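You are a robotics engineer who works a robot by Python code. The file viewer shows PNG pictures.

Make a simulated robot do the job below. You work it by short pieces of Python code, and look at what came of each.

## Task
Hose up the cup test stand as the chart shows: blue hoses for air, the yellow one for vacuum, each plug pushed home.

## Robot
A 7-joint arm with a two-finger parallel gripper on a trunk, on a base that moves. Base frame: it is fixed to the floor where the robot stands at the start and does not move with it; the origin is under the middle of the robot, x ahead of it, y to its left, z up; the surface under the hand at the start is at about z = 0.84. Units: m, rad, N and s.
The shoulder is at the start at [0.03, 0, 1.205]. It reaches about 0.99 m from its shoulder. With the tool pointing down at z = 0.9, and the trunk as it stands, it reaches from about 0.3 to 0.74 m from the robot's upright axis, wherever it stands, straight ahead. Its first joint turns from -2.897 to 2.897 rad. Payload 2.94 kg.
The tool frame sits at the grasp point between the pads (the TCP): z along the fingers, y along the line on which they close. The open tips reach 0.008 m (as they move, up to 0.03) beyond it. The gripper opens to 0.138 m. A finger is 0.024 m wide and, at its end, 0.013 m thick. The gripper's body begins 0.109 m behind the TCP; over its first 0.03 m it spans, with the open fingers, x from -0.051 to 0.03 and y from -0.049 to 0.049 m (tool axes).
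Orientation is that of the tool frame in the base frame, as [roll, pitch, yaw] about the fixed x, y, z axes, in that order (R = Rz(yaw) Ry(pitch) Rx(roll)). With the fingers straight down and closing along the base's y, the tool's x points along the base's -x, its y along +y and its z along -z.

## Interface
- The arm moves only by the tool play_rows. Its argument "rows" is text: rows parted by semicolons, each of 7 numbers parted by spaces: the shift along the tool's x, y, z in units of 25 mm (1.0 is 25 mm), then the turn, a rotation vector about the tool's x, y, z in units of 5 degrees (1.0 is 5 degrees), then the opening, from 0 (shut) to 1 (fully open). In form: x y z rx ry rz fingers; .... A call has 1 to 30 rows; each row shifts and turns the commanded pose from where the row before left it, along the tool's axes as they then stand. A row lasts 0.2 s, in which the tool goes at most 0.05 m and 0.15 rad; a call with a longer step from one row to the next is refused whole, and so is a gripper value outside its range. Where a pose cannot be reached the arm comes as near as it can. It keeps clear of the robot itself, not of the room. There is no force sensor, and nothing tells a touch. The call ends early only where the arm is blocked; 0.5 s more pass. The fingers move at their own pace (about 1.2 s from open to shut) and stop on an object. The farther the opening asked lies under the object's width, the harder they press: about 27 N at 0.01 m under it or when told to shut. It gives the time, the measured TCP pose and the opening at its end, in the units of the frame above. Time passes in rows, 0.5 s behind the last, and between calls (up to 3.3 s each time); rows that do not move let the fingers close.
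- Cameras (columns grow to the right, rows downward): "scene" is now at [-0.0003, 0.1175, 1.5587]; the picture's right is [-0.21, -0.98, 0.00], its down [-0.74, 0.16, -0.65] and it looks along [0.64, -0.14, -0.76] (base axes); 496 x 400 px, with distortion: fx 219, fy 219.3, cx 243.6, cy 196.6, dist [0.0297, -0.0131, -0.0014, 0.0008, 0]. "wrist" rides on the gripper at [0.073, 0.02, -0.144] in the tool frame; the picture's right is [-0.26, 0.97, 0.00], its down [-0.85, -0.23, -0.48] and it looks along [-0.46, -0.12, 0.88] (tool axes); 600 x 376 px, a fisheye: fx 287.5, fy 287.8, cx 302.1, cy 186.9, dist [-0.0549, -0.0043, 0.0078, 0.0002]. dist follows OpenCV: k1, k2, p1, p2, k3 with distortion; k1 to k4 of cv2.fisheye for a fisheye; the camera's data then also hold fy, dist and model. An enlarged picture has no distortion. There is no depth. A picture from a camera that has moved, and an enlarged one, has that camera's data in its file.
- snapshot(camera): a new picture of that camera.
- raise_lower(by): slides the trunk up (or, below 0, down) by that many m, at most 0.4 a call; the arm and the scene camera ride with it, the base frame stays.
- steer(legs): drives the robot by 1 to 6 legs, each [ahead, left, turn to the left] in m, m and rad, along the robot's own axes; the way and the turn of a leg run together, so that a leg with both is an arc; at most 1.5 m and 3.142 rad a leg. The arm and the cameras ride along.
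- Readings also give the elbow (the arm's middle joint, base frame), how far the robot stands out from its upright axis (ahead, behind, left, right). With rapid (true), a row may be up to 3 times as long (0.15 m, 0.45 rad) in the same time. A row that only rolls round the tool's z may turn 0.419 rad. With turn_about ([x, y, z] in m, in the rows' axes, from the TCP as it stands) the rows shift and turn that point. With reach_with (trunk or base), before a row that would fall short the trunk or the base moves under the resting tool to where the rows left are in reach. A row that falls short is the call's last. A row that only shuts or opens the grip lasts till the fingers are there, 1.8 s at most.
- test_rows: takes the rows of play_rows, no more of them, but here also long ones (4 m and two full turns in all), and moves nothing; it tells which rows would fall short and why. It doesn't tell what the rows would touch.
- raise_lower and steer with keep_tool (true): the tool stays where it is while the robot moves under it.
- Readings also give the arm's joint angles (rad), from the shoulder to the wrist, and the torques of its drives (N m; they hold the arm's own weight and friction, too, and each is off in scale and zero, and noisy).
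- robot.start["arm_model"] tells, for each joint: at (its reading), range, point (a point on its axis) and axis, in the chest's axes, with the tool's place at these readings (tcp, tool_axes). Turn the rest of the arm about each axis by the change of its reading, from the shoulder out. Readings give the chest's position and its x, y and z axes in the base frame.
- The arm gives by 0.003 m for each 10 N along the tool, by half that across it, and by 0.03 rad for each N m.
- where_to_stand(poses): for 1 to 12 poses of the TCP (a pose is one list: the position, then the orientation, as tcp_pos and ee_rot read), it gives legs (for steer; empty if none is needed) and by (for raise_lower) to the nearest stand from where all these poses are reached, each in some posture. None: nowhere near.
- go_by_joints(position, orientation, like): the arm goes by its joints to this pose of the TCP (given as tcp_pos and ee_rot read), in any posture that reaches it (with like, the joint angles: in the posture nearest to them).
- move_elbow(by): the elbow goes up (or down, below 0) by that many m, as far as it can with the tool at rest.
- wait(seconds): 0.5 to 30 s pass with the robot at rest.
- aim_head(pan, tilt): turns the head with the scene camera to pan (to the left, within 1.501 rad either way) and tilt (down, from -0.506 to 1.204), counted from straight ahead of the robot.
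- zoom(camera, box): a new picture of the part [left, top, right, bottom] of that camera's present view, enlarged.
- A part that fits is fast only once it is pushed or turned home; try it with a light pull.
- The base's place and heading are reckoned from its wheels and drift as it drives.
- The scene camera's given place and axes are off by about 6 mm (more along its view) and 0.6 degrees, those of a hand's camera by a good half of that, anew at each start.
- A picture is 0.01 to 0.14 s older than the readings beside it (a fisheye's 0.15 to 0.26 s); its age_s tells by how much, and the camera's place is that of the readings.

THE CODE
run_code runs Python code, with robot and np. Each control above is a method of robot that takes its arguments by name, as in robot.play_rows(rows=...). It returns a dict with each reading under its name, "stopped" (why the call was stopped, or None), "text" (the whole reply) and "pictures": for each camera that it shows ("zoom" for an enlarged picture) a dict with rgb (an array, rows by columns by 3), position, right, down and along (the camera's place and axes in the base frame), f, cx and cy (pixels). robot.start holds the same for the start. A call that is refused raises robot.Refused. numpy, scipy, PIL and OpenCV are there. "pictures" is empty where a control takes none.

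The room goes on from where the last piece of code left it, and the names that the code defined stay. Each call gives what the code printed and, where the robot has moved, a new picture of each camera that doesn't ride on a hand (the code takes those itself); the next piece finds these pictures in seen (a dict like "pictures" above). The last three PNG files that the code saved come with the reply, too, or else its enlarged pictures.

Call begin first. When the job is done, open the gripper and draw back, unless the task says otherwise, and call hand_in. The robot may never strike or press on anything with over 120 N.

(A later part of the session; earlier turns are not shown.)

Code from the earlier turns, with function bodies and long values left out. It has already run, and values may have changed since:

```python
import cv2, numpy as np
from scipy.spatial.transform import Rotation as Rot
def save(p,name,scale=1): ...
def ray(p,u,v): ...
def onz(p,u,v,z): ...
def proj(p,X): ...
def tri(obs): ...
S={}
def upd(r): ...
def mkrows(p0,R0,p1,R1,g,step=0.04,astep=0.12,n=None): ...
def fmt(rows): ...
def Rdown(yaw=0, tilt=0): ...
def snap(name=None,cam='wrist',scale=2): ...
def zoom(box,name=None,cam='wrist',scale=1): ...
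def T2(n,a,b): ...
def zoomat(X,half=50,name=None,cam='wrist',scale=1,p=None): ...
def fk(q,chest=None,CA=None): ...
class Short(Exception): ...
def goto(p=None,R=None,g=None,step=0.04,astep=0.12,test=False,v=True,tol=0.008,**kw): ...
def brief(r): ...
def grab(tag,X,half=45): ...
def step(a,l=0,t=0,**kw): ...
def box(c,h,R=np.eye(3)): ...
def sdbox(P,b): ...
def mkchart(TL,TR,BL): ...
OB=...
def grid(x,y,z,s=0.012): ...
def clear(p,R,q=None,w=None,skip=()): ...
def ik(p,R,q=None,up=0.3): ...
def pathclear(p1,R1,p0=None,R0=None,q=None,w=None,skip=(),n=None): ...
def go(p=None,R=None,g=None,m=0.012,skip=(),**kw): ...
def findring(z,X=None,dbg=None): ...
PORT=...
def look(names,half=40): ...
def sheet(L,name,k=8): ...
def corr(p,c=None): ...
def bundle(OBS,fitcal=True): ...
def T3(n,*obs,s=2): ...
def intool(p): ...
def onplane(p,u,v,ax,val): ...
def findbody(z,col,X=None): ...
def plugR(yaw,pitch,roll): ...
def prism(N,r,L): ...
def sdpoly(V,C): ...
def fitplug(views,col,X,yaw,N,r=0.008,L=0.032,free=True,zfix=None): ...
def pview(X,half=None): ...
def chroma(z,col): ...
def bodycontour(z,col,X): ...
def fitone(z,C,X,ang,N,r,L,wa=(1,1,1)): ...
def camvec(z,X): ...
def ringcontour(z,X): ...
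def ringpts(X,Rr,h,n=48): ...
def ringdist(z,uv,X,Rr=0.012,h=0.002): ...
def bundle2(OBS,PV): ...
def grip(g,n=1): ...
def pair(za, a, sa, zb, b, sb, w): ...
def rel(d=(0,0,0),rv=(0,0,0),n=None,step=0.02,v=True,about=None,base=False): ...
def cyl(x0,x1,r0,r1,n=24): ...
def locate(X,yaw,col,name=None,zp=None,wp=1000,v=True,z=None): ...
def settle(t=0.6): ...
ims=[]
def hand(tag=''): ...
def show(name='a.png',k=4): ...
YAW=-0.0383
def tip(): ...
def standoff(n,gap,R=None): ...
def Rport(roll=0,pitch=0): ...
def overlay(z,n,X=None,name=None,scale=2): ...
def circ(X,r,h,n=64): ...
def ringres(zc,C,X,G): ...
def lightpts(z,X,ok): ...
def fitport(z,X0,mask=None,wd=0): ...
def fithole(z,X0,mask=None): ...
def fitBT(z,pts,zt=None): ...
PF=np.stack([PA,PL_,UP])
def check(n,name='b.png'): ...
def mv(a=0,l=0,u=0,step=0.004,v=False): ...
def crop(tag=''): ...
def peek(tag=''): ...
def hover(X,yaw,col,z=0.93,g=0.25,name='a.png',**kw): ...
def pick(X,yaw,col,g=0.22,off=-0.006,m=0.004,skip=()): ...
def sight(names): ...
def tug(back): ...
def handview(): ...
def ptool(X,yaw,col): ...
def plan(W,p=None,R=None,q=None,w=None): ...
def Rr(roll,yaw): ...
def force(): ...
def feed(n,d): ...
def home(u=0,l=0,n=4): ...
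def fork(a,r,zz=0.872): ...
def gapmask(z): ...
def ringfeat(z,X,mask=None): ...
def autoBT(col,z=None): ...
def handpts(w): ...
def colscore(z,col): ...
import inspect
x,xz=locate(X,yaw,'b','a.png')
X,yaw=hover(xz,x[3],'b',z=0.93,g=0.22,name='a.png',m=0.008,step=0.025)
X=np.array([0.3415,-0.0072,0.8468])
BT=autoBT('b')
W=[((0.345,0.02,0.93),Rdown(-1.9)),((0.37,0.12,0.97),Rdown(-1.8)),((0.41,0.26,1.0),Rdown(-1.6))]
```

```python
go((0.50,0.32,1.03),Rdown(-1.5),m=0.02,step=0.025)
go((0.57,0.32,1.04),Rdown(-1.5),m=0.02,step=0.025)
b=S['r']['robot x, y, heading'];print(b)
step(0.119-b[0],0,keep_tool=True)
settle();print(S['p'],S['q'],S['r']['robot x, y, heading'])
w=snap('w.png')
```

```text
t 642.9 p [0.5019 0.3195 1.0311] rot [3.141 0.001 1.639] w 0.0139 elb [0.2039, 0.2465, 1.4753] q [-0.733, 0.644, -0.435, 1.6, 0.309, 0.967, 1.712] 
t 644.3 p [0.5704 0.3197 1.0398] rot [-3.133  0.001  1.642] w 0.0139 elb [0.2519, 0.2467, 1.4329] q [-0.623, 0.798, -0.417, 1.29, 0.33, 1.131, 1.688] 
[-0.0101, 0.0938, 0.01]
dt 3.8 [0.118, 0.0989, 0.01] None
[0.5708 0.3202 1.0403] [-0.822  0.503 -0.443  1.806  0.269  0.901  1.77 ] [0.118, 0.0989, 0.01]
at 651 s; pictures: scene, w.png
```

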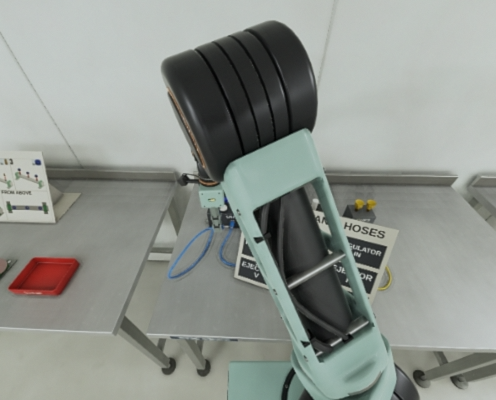

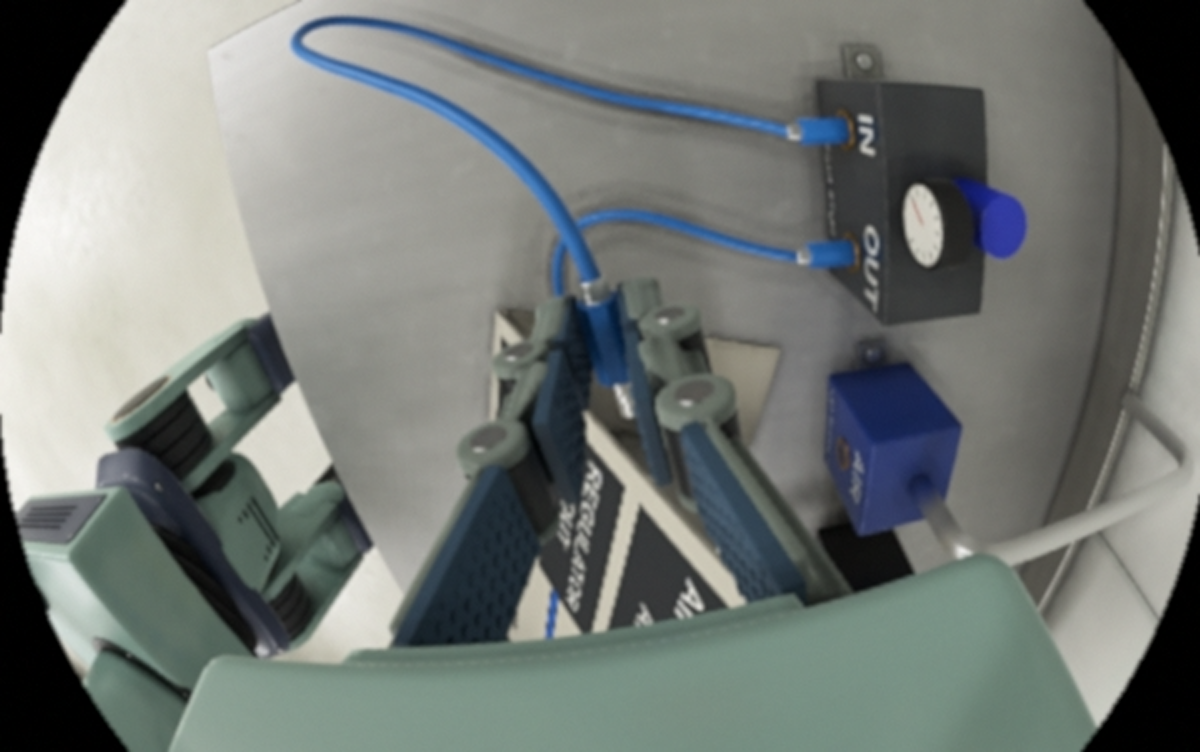

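```python
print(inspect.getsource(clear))
ims.clear()
out=sight(['AIR','IN','OUT'])
if ims: show('a.png',3)
print(PORT)
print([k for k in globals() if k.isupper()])
```

```text
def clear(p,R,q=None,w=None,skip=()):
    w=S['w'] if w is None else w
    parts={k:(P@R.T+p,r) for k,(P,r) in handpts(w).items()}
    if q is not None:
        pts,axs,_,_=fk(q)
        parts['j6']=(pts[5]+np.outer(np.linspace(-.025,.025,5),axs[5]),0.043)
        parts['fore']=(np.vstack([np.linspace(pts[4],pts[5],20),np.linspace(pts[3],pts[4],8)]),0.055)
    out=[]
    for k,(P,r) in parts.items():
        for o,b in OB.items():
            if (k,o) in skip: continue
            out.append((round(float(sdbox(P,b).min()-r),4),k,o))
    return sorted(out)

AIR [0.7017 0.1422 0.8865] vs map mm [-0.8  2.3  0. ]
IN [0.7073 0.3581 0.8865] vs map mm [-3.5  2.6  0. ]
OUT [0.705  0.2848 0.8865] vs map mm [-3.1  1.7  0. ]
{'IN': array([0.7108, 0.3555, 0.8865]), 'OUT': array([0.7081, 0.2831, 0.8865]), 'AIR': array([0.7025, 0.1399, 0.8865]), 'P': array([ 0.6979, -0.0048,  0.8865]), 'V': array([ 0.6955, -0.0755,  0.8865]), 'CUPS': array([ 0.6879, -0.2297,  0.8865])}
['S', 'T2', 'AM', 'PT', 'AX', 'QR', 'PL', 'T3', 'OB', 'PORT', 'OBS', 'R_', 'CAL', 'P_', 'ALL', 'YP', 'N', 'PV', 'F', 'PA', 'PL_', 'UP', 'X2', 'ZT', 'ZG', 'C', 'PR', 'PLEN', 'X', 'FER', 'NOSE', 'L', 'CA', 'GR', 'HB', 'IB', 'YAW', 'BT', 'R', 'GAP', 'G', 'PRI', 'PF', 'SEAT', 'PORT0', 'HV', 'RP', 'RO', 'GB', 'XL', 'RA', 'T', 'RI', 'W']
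at 652 s; pictures: a.png
```

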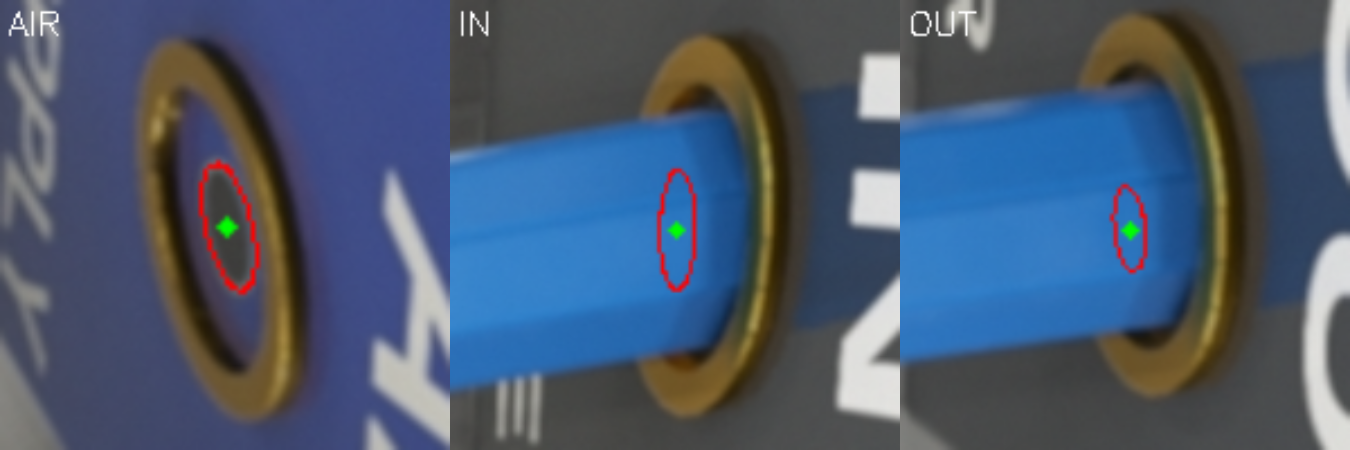

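```python
sh=np.array([-0.0008,0.0022,0])
for k in PORT: PORT[k]=PORT[k]+sh
for k,b in OB.items(): print(k,b)
```

```text
chart (array([0.4935, 0.0464, 0.9715]), array([0.2086, 0.1496, 0.004 ]), array([[ 0.3427,  0.4589,  0.8198],
       [ 0.9394, -0.1674, -0.299 ],
       [ 0.    ,  0.8726, -0.4884]]))
table (array([ 0.68, -0.1 ,  0.8 ]), array([0.38, 0.62, 0.04]), array([[1., 0., 0.],
       [0., 1., 0.],
       [0., 0., 1.]]))
reg (array([0.7445, 0.316 , 0.884 ]), array([0.0335, 0.066 , 0.045 ]), array([[ 0.9993,  0.0383,  0.    ],
       [-0.0383,  0.9993, -0.    ],
       [-0.    ,  0.    ,  1.    ]]))
gauge (array([0.7485, 0.316 , 0.954 ]), array([0.028, 0.021, 0.026]), array([[1., 0., 0.],
       [0., 1., 0.],
       [0., 0., 1.]]))
air (array([0.74 , 0.135, 0.88 ]), array([0.035, 0.04 , 0.042]), array([[1., 0., 0.],
       [0., 1., 0.],
       [0., 0., 1.]]))
pipe (array([0.745, 0.137, 0.965]), array([0.01 , 0.01 , 0.045]), array([[1., 0., 0.],
       [0., 1., 0.],
       [0., 0., 1.]]))
pipe2 (array([0.88 , 0.13 , 1.008]), array([0.135, 0.014, 0.01 ]), array([[1., 0., 0.],
       [0., 1., 0.],
       [0., 0., 1.]]))
ej (array([ 0.733, -0.043,  0.88 ]), array([0.035, 0.065, 0.042]), array([[1., 0., 0.],
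       [0., 1., 0.],
       [0., 0., 1.]]))
sil (array([ 0.7335, -0.044 ,  0.95  ]), array([0.012, 0.012, 0.031]), array([[1., 0., 0.],
       [0., 1., 0.],
       [0., 0., 1.]]))
cup (array([ 0.722, -0.232,  0.88 ]), array([0.033, 0.045, 0.042]), array([[1., 0., 0.],
       [0., 1., 0.],
       [0., 0., 1.]]))
cups (array([ 0.722, -0.233,  0.945]), array([0.018, 0.042, 0.028]), array([[1., 0., 0.],
       [0., 1., 0.],
       [0., 0., 1.]]))
at 652 s; pictures: none, as the robot has not moved
```

```python
for k,b in list(OB.items()):
    if k!='table': OB[k]=(b[0]+sh,b[1],b[2])
def ovl(name='w.png',keys=None):
    w=snap();wc=corr(w);im=cv2.resize(w['rgb'],None,fx=2,fy=2,interpolation=cv2.INTER_CUBIC)
    import itertools
    for k,(c,h,R) in OB.items():
        if k=='table' or (keys and k not in keys): continue
        for ax in range(3):
            o=[i for i in range(3) if i!=ax]
            for s0,s1 in itertools.product((-1,1),(-1,1)):
                P=np.zeros((30,3));P[:,ax]=np.linspace(-1,1,30);P[:,o[0]]=s0;P[:,o[1]]=s1
                Q=c+(P*h)@R.T
                ok=((Q-wc['position'])@wc['along'])>0.01
                if ok.sum()<2: continue
                uv=(proj(wc,Q[ok])+0.5)*2-0.5
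                cv2.polylines(im,[np.round(uv).astype(np.int32)],False,(255,0,0),1)
    save(im,name)
ovl()
RAIR=Rport(0.85)
W=[((0.63,0.32,1.06),Rdown(-1.5)),((0.685,0.25,1.08),Rdown(-1.55)),((0.69,0.13,1.08),Rdown(-1.55)),((0.675,0.10,1.03),Rr(0.2,-1.5)),((0.665,0.11,0.955),Rr(0.55,-1.1)),((0.66,0.12,0.92),Rr(0.85,-0.6)),(standoff('AIR',0.013,RAIR),RAIR),(standoff('AIR',-0.016,RAIR),RAIR)]
plan(W)
```

```text
[0.63 0.32 1.06] [(0.0682, 'fing', 'chart', 0.0), (0.076, 'body', 'chart', 0.14), (0.0852, 'fing', 'gauge', 1.0)] e0.0000 [-0.74  0.6  -0.44  1.58  0.28  1.03  1.73]
[0.685 0.25  1.08 ] [(0.0255, 'fing', 'chart', 1.0), (0.0726, 'fing', 'gauge', 0.6), (0.0809, 'body', 'chart', 0.6)] e0.0001 [-0.57  0.65 -0.46  1.44  0.3   1.12  1.62]
[0.69 0.13 1.08] [(0.0208, 'fing', 'chart', 0.15), (0.0467, 'fing', 'pipe2', 1.0), (0.0468, 'fing', 'pipe', 1.0)] e0.0001 [-0.39  0.61 -0.49  1.51  0.31  1.1   1.39]
[0.675 0.1   1.03 ] [(0.0358, 'fing', 'pipe', 0.57), (0.0408, 'fing', 'chart', 1.0), (0.042, 'fing', 'pipe2', 0.43)] e0.0000 [-0.16  0.63 -0.37  1.63  0.5   1.    1.07]
[0.665 0.11  0.955] [(0.0169, 'fing', 'air', 1.0), (0.0227, 'body', 'chart', 0.5), (0.0377, 'cam', 'chart', 1.0)] e0.0000 [ 0.19  0.79 -0.09  1.66  0.75  0.97  0.33]
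[0.66 0.12 0.92] [(0.0121, 'cam', 'chart', 0.62), (0.0162, 'fing', 'air', 0.12), (0.0217, 'brk', 'chart', 0.75)] e0.0000 [ 0.44  0.99  0.13  1.59  0.82  1.06 -0.34]
[0.654  0.1269 0.9008] [(0.0175, 'cam', 'chart', 0.38), (0.0209, 'fing', 'air', 0.0), (0.0212, 'body', 'ej', 1.0)] e0.0000 [ 0.52  1.03  0.24  1.6   0.74  0.98 -0.88]
[0.683  0.1258 0.9008] [(0.0062, 'fing', 'air', 1.0), (0.0114, 'body', 'sil', 1.0), (0.0121, 'fing', 'ej', 1.0)] e0.0000 [ 0.48  1.08  0.23  1.48  0.72  1.02 -0.82]
at 652 s; pictures: w.png
```

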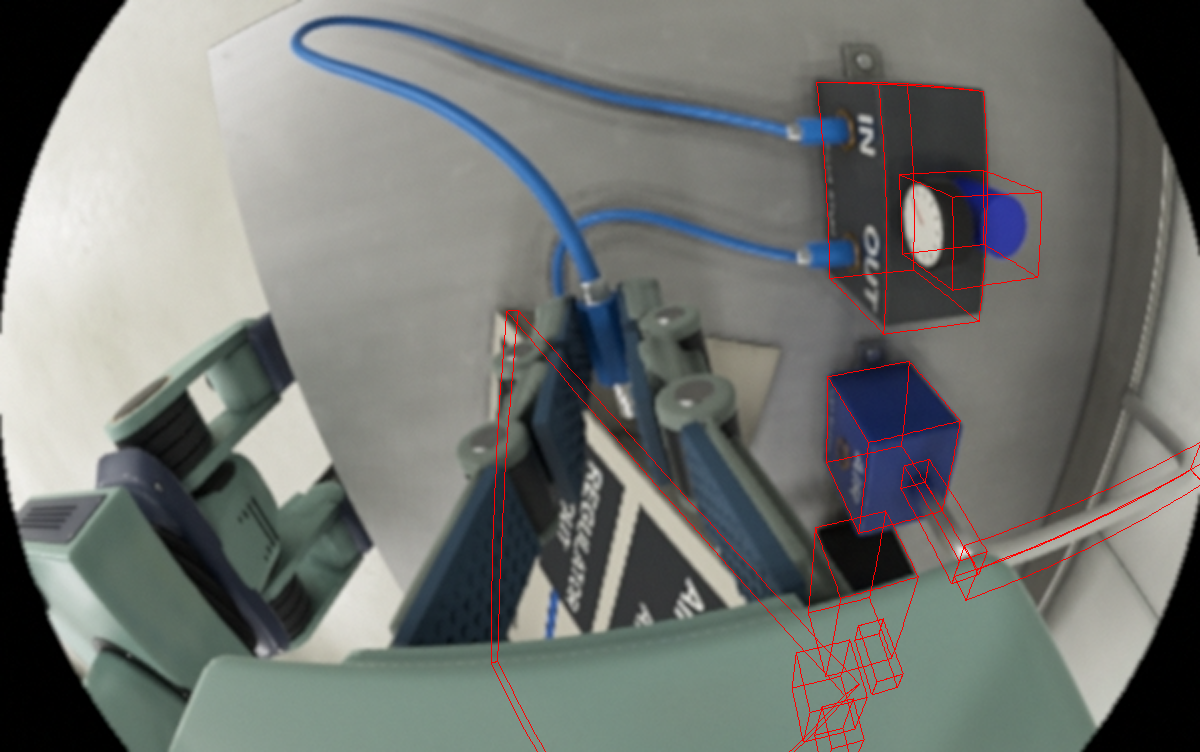

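```python
go((0.64,0.32,1.06),Rdown(-1.5),m=0.02,step=0.025)
go((0.695,0.27,1.08),Rdown(-1.55),m=0.02,step=0.025)
settle()
w1=snap('w1.png')
go((0.695,0.13,1.08),Rdown(-1.55),m=0.015,step=0.025)
settle()
w2=snap('w2.png')
```

```text
t 653.1 p [0.6394 0.3197 1.0592] rot [-3.141  0.001  1.639] w 0.0139 elb [0.3295, 0.2417, 1.4807] q [-0.717, 0.62, -0.435, 1.546, 0.29, 1.04, 1.717] 
t 654.7 p [0.6955 0.2702 1.0798] rot [ 3.14  -0.002  1.592] w 0.0139 elb [0.367, 0.2241, 1.4634] q [-0.581, 0.688, -0.449, 1.368, 0.307, 1.152, 1.656] 
t 658.7 p [0.6957 0.1283 1.0803] rot [ 3.138 -0.003  1.59 ] w 0.0139 elb [0.3694, 0.1689, 1.4814] q [-0.367, 0.618, -0.469, 1.491, 0.302, 1.101, 1.395]
at 659 s; pictures: scene, w1.png, w2.png
```

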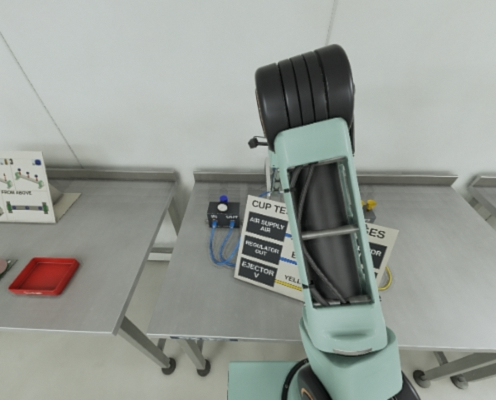

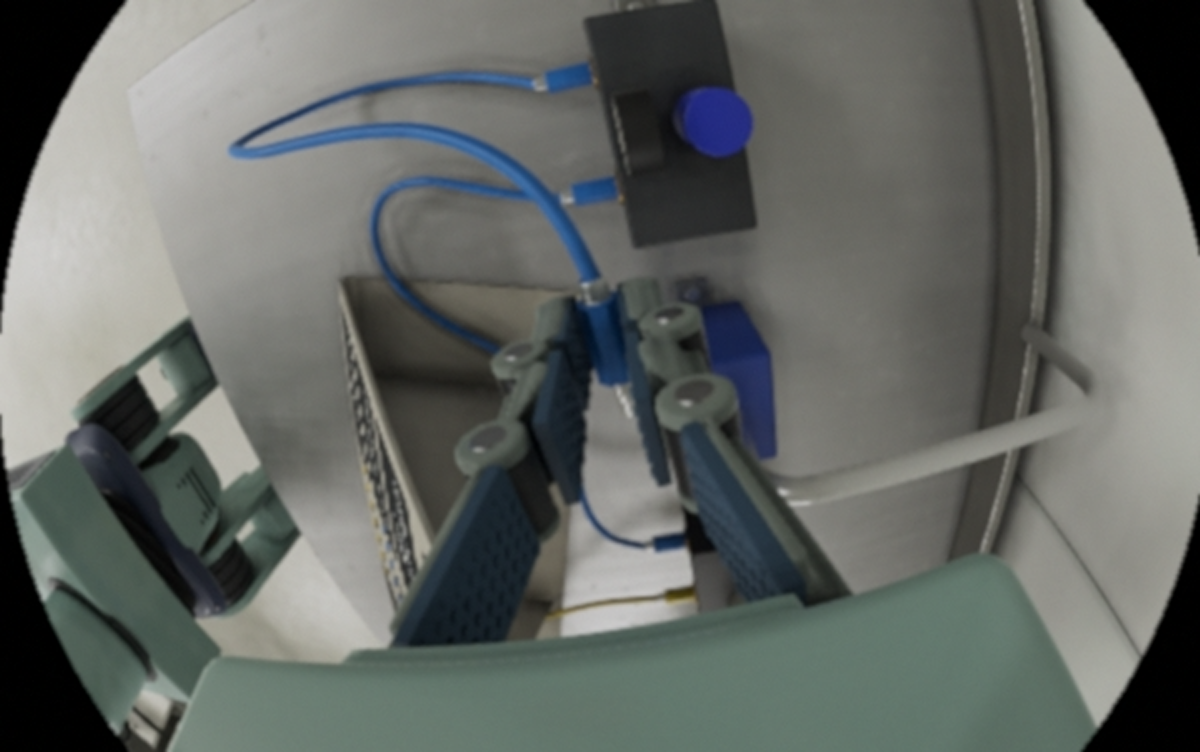

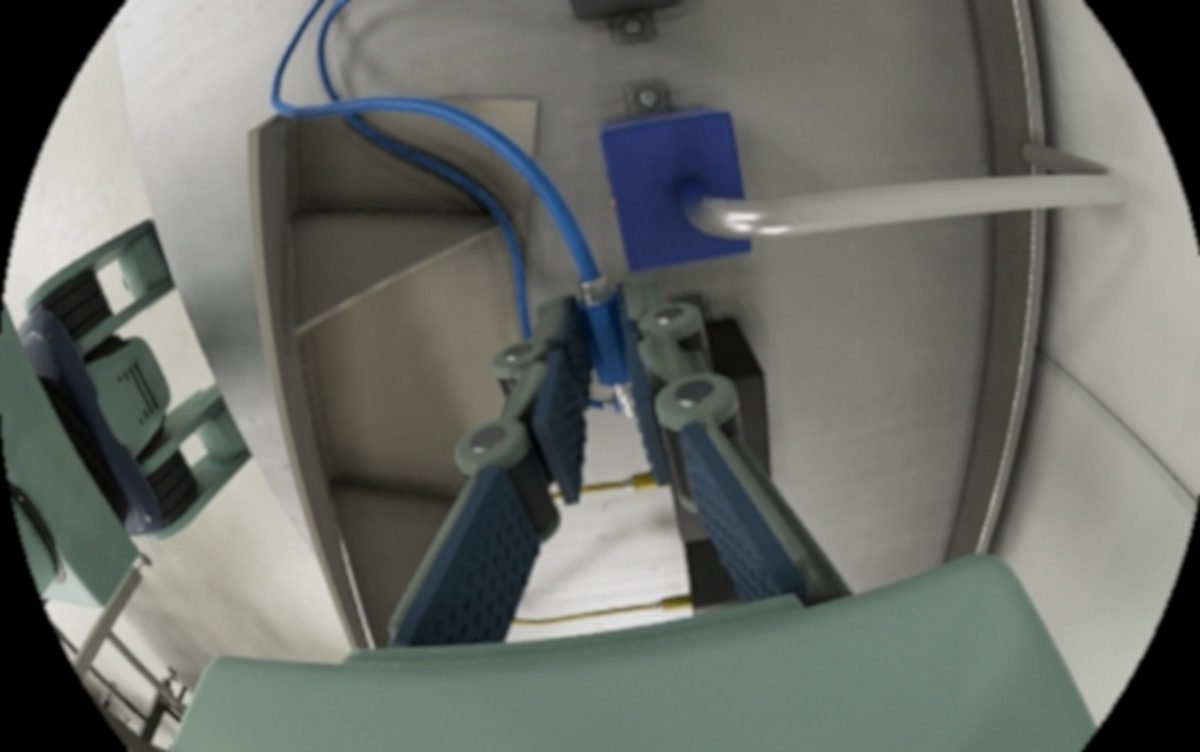

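```python
wc=corr(w2)
A=onz(wc,297/2,213/2,0.844);B=onz(wc,480/2,213/2,0.844);print(A,B)
d=(B-A);d/=np.linalg.norm(d);n=np.array([-d[1],d[0],0]);print(d)
def onpl(u,v):
    o,dd=ray(wc,u/2,v/2);return o+dd*((A-o)@n)/(dd@n)
for uv in((297,332),(400,275),(497,228)): print(onpl(*uv))
print('plate corner',onz(wc,538/2,100/2,0.844),onz(wc,530/2,250/2,0.844))
print('hose1',[np.round(onz(wc,u/2,v/2,0.85),3) for u,v in((430,165),(490,205),(515,250),(523,320))])
# hand parts relative to gusset
T0=onpl(297,332);T1=onpl(497,228)
e=(T1-T0);Lg=np.linalg.norm(e);e/=Lg;up=np.cross(e,n);up*=np.sign(up[2])
OB['gus']=((T0+T1)/2-up*0.02,np.array([Lg/2,0.004,0.02]),np.stack([e,n,up],1))
plan(W[3:])
```

```text
[0.4715 0.1912 0.844 ] [0.6109 0.1438 0.844 ]
[ 0.9466 -0.3223  0.    ]
[0.5814 0.1538 1.0496]
[0.6009 0.1472 0.9814]
[0.6293 0.1375 0.8848]
plate corner [0.6705 0.2085 0.844 ] [0.637  0.1085 0.844 ]
hose1 [array([0.589, 0.188, 0.85 ]), array([0.621, 0.148, 0.85 ]), array([0.628, 0.113, 0.85 ]), array([0.618, 0.061, 0.85 ])]
[0.675 0.1   1.03 ] [(0.0335, 'fing', 'pipe', 0.57), (0.0386, 'fing', 'pipe2', 0.29), (0.0408, 'fing', 'chart', 1.0)] e0.0000 [-0.15  0.62 -0.36  1.63  0.49  0.99  1.08]
[0.665 0.11  0.955] [(0.0169, 'fing', 'air', 1.0), (0.0227, 'body', 'chart', 0.5), (0.0282, 'fing', 'gus', 1.0)] e0.0000 [ 0.2   0.79 -0.07  1.66  0.74  0.97  0.34]
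[0.66 0.12 0.92] [(0.0121, 'cam', 'chart', 0.62), (0.0121, 'fing', 'gus', 1.0), (0.0162, 'fing', 'air', 0.12)] e0.0000 [ 0.46  0.99  0.14  1.59  0.81  1.05 -0.34]
[0.654  0.1269 0.9008] [(0.0105, 'fing', 'gus', 0.25), (0.0175, 'cam', 'chart', 0.38), (0.0209, 'fing', 'air', 0.0)] e0.0000 [ 0.53  1.03  0.26  1.6   0.72  0.97 -0.87]
[0.683  0.1258 0.9008] [(0.0062, 'fing', 'air', 1.0), (0.0114, 'body', 'sil', 1.0), (0.0121, 'fing', 'ej', 1.0)] e0.0000 [ 0.5   1.08  0.25  1.48  0.71  1.02 -0.81]
at 659 s; pictures: none, as the robot has not moved
```

```python
def stubclear(p,R):
    out=[]
    for k,xs,r in(('nose',np.linspace(-0.0298,-0.0137,4),0.003),('plug',np.linspace(-0.0137,0.0137,5),0.0076),('hose',np.linspace(0.0137,0.06,10),0.0035)):
        P=(BT+np.outer(xs,[1,0,0]))@R.T+p
        for o in('gus','air','chart'):
            out.append((round(float(sdbox(P,OB[o]).min()-r),4),k,o))
    return sorted(out)[:3]
def fromtip(n,off,R): return PORT[n]+PF.T@np.array(off)-R@tip()
cands=[((0.678,0.10,1.03),Rr(0.2,-1.5)),((0.668,0.11,0.96),Rr(0.55,-1.15))]
for roll,yw,off in((0.8,-0.7,(-0.012,-0.008,0.004)),(0.85,-0.35,(-0.010,-0.002,0.001)),(0.85,YAW,(-0.009,0,0))):
    R=Rr(roll,yw);cands.append((fromtip('AIR',off,R),R))
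plan(cands)
for p,R in cands: print(np.array(p),stubclear(np.array(p),R))
```

```text
[0.678 0.1   1.03 ] [(0.0319, 'fing', 'pipe', 0.57), (0.0375, 'fing', 'pipe2', 0.43), (0.0435, 'fing', 'chart', 1.0)] e0.0000 [-0.15  0.63 -0.36  1.62  0.49  1.    1.08]
[0.668 0.11  0.96 ] [(0.0169, 'fing', 'air', 1.0), (0.0256, 'body', 'chart', 0.5), (0.0324, 'fing', 'gus', 1.0)] e0.0000 [ 0.19  0.79 -0.09  1.65  0.74  0.98  0.39]
[0.6622 0.134  0.9207] [(0.0126, 'cam', 'chart', 0.86), (0.014, 'fing', 'air', 0.29), (0.0153, 'fing', 'gus', 1.0)] e0.0000 [ 0.4   0.96  0.12  1.62  0.82  1.01 -0.21]
[0.6587 0.1317 0.9097] [(0.012, 'fing', 'gus', 0.6), (0.0143, 'cam', 'chart', 0.4), (0.0171, 'fing', 'air', 0.0)] e0.0000 [ 0.48  1.01  0.2   1.6   0.78  1.   -0.57]
[0.658  0.1268 0.9008] [(0.013, 'fing', 'gus', 0.0), (0.0171, 'cam', 'chart', 0.0), (0.0182, 'body', 'ej', 1.0)] e0.0000 [ 0.53  1.04  0.26  1.59  0.72  0.98 -0.86]
[0.678 0.1   1.03 ] [(0.0764, 'hose', 'gus'), (0.0792, 'plug', 'air'), (0.0806, 'plug', 'gus')]
[0.668 0.11  0.96 ] [(0.0186, 'nose', 'air'), (0.0223, 'plug', 'air'), (0.0376, 'hose', 'gus')]
[0.6622 0.134  0.9207] [(0.0118, 'nose', 'air'), (0.0196, 'plug', 'air'), (0.023, 'hose', 'gus')]
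[0.6587 0.1317 0.9097] [(0.0084, 'hose', 'gus'), (0.0096, 'nose', 'air'), (0.0168, 'plug', 'gus')]
[0.658  0.1268 0.9008] [(-0.0069, 'hose', 'gus'), (0.0085, 'nose', 'air'), (0.0113, 'plug', 'gus')]
at 659 s; pictures: none, as the robot has not moved
```

```python
go(*cands[0],m=0.015,step=0.02,astep=0.08)
go(*cands[1],m=0.012,step=0.015,astep=0.08)
settle()
ovl('w.png',['gus','air','chart'])
ims.clear();hand('x');o=sight(['AIR']);show('a.png',2)
```

```text
t 660.6 p [0.6767 0.1011 1.0303] rot [ 3.123 -0.197  1.647] w 0.0139 elb [0.3838, 0.1242, 1.4795] q [-0.155, 0.63, -0.356, 1.618, 0.483, 1.005, 1.089] 
t 662.4 p [0.6693 0.1109 0.958 ] rot [ 2.879 -0.493  2.049] w 0.0139 elb [0.424, 0.0407, 1.4351] q [0.194, 0.789, -0.082, 1.649, 0.747, 0.983, 0.4] 
AIR [0.705  0.1448 0.8865] vs map mm [3.3 2.7 0. ]
at 663 s; pictures: scene, w.png, a.png
```

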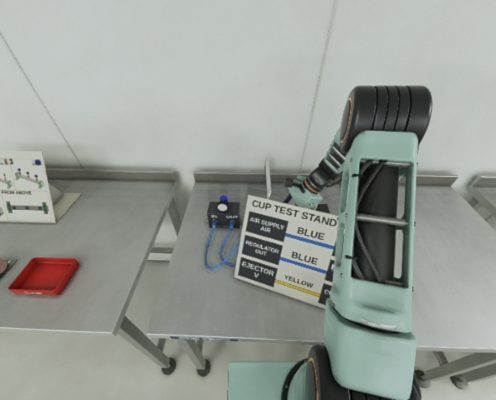

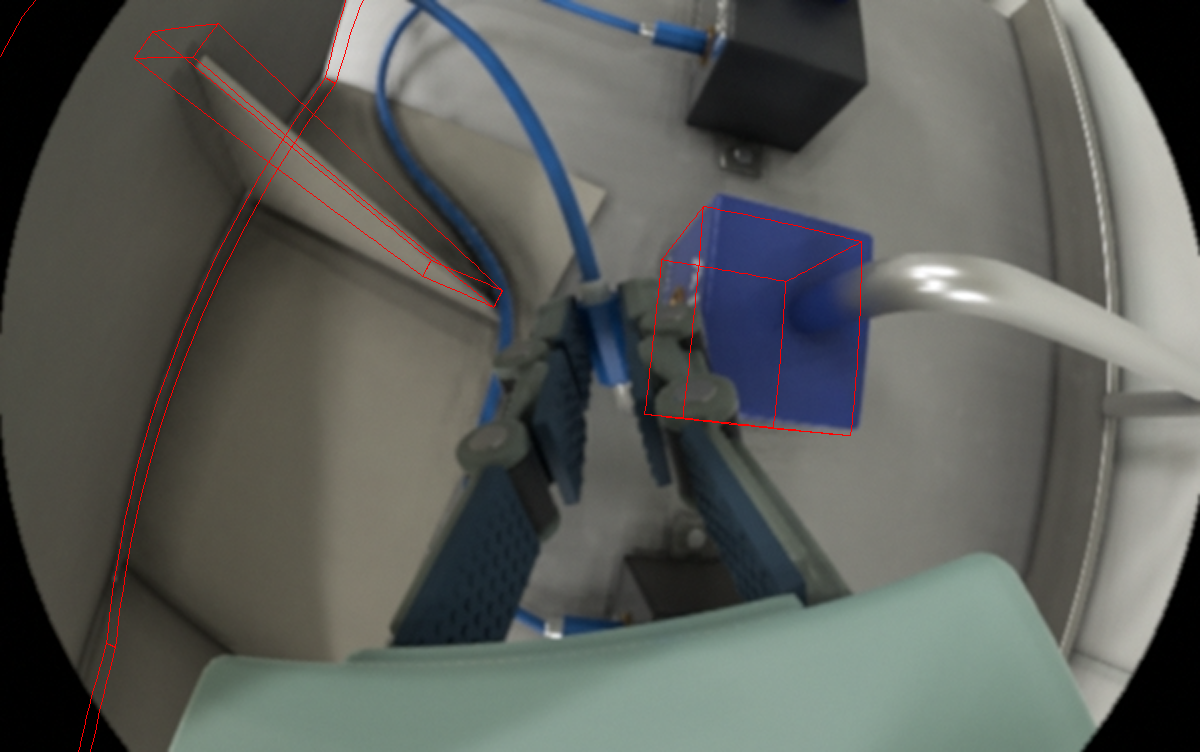

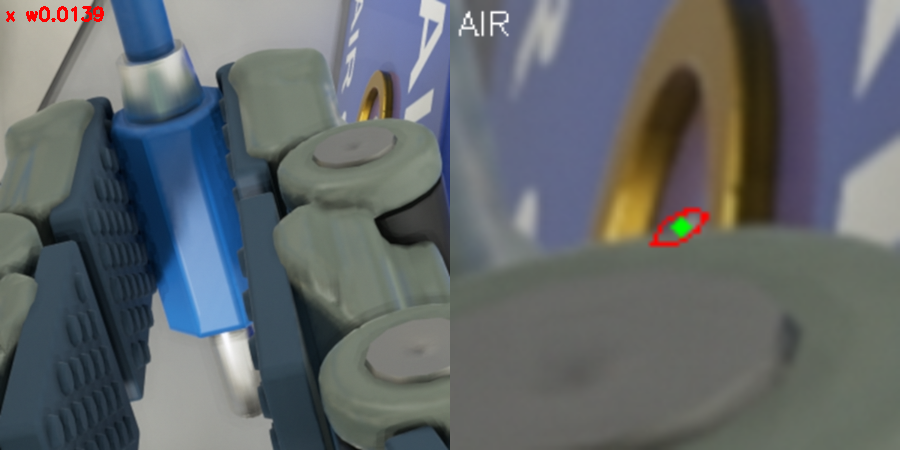

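```python
go(*cands[2],m=0.009,step=0.01,astep=0.07)
settle()
w=snap('w1.png')
ims.clear();o=sight(['AIR'])
go(*cands[3],m=0.009,step=0.008,astep=0.07)
settle()
ovl('w.png',['gus','air','chart'])
hand('x');o=sight(['AIR']);show('a.png',3)
```

```text
t 664.9 p [0.6615 0.1341 0.9237] rot [ 2.454 -0.455  2.609] w 0.0139 elb [0.4412, -0.0143, 1.384] q [0.386, 0.951, 0.101, 1.623, 0.838, 1.018, -0.23] 
t 667.0 p [0.6599 0.1304 0.9105] rot [ 2.313 -0.232  2.894] w 0.0139 elb [0.4387, -0.0406, 1.3683] q [0.468, 1.014, 0.183, 1.595, 0.794, 1.012, -0.585] 
AIR [0.7019 0.1381 0.8865] vs map mm [ 0.2 -4.   0. ]
at 668 s; pictures: scene, w1.png, w.png, a.png
```

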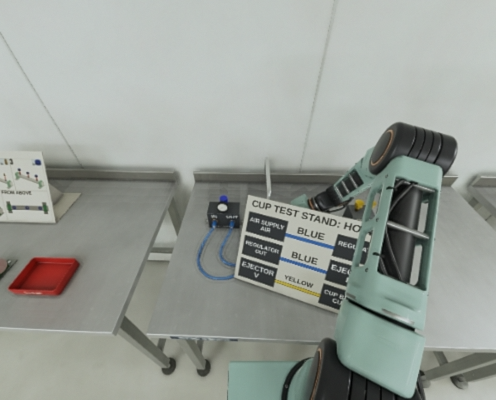

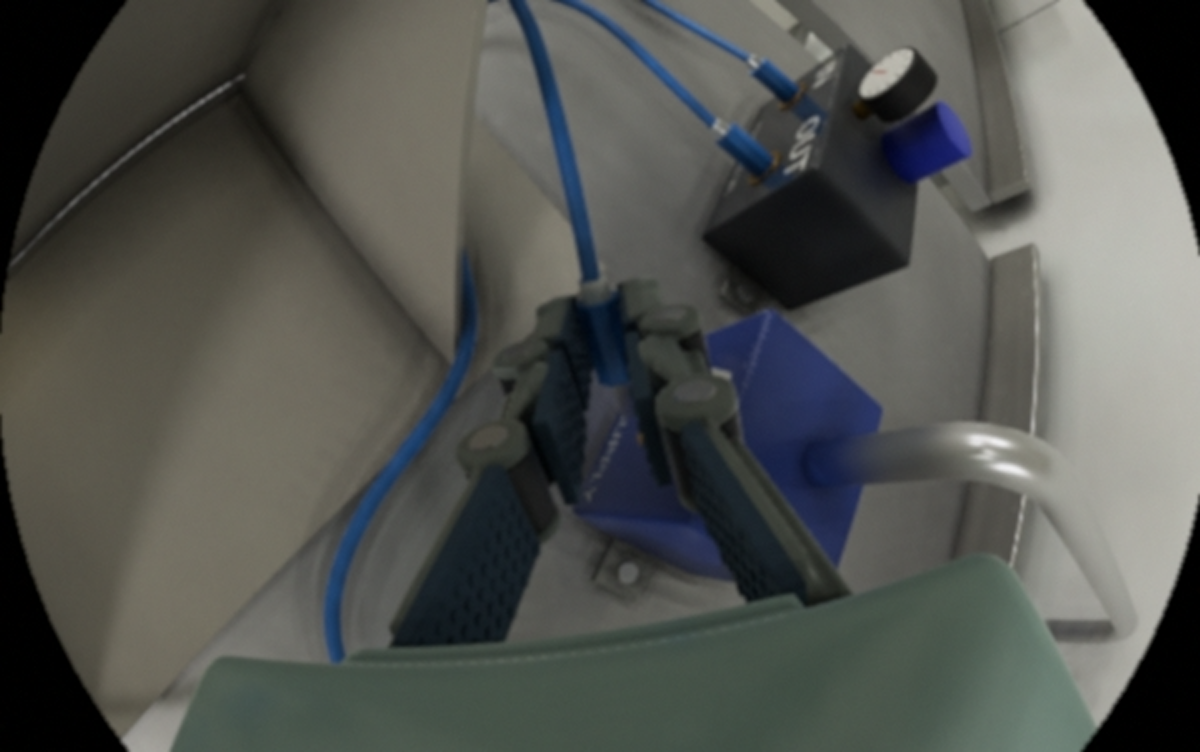

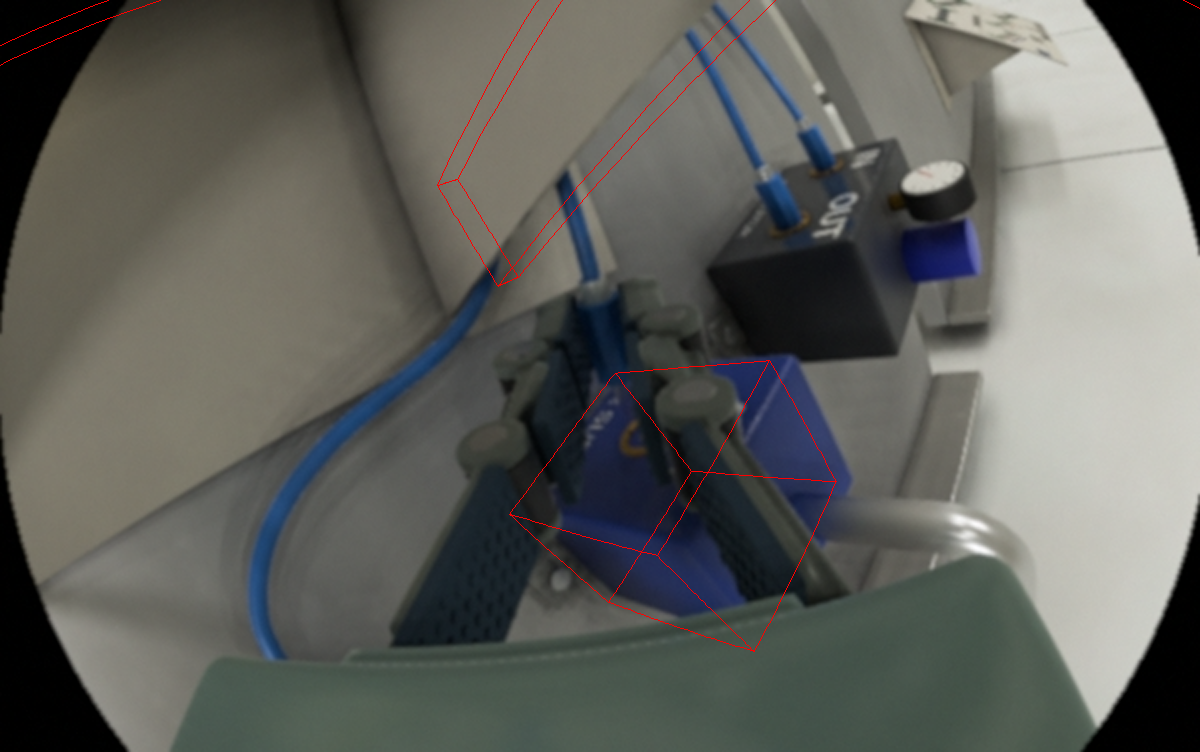

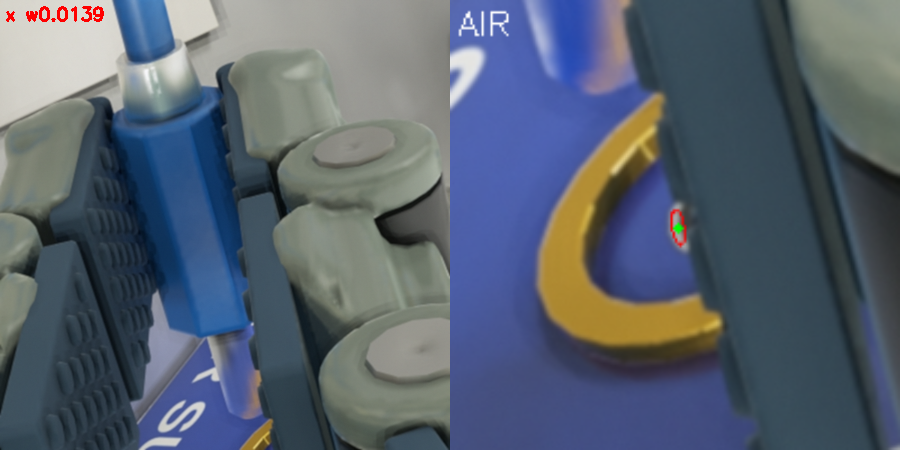

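```python
R=Rr(0.85,-0.15)
go(fromtip('AIR',(-0.009,0,0),R),R,m=0.008,step=0.006,astep=0.05)
settle()
w=snap('w.png')
d=check('AIR','b.png')
```

```text
t 668.9 p [0.6577 0.1298 0.9013] rot [ 2.294 -0.083  3.031] w 0.0139 elb [0.44, -0.052, 1.3632] q [0.499, 1.031, 0.222, 1.597, 0.756, 0.986, -0.775] 
AIR hole [0.7034 0.1407 0.8869] e 0.84 to go (along,left,up) mm [11.4 -2.   1.9] w 0.0139 tq [0.34, -19.11, 2.82, -3.33, 0.87, 1.18, 0.0]
at 669 s; pictures: scene, w.png, b.png
```

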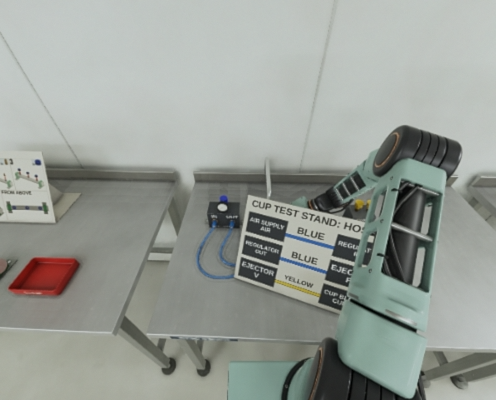

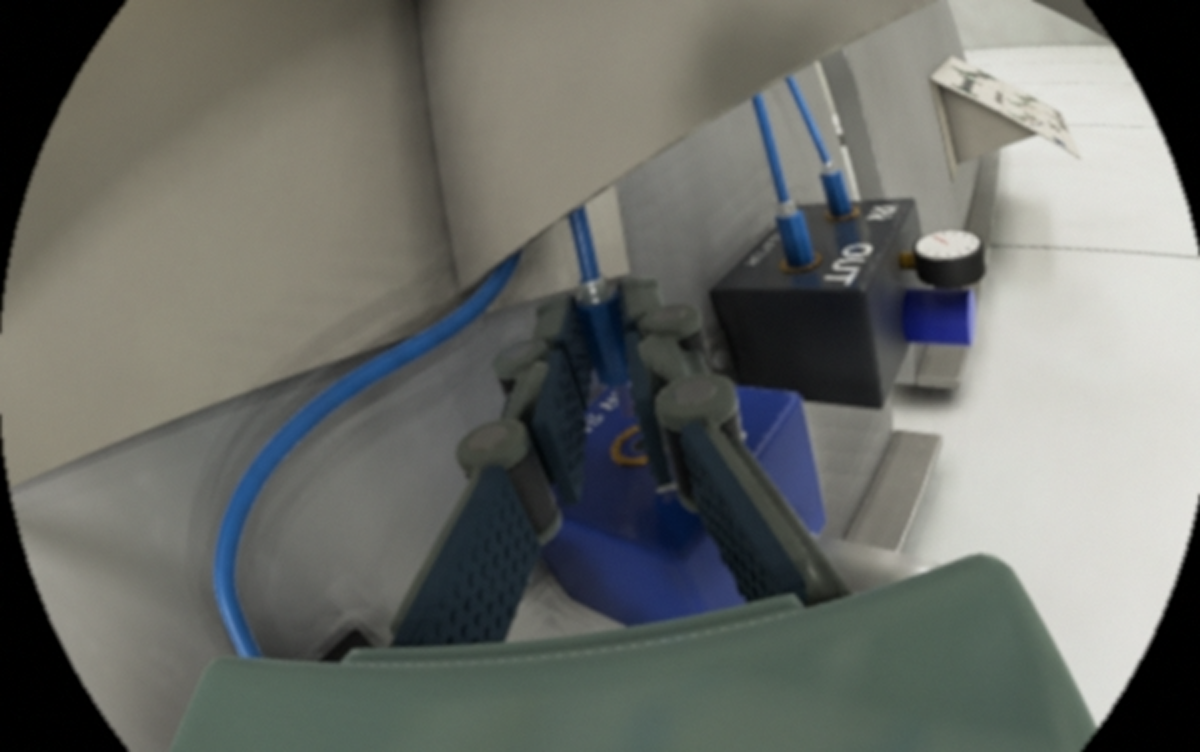

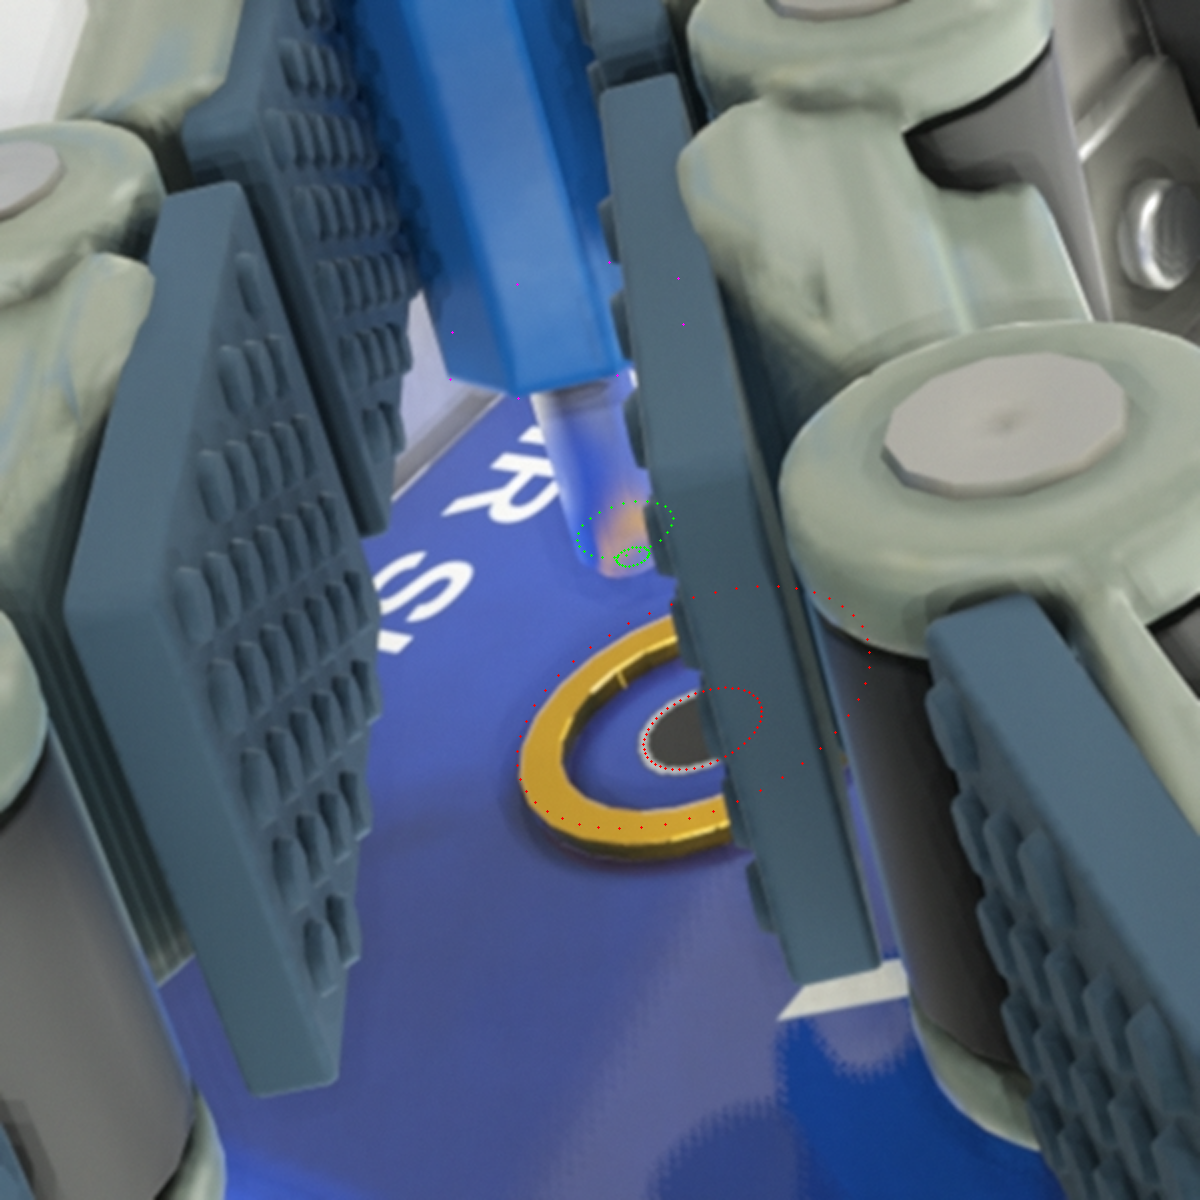

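```python
PORT['AIR']=np.array([0.7036,0.1409,0.8865])
go(fromtip('AIR',(-0.007,0,0),RAIR),RAIR,m=0.006,step=0.004,astep=0.04)
settle()
d=check('AIR',None)
mv(d[0]-0.005,d[1],d[2])
d=check('AIR','b.png')
w=snap('w.png')
print(Rot.from_matrix(RAIR.T@S['R']).as_rotvec())
```

```text
t 670.5 p [0.6622 0.1253 0.9011] rot [2.298 0.001 3.111] w 0.0139 elb [0.4373, -0.0551, 1.3593] q [0.51, 1.044, 0.237, 1.567, 0.724, 0.99, -0.864] 
AIR hole [0.7037 0.1408 0.8865] e 0.93 to go (along,left,up) mm [ 6.8 -0.5 -0.1] w 0.0139 tq [0.25, -19.15, 2.69, -3.34, 0.89, 1.08, -0.02]
AIR hole [0.703  0.1416 0.8866] e 0.91 to go (along,left,up) mm [ 5.2  0.4 -0.1] w 0.0139 tq [0.38, -19.41, 2.84, -3.54, 0.88, 1.1, -0.03]
[ 0.0054  0.0044 -0.0052]
at 672 s; pictures: scene, b.png, w.png
```

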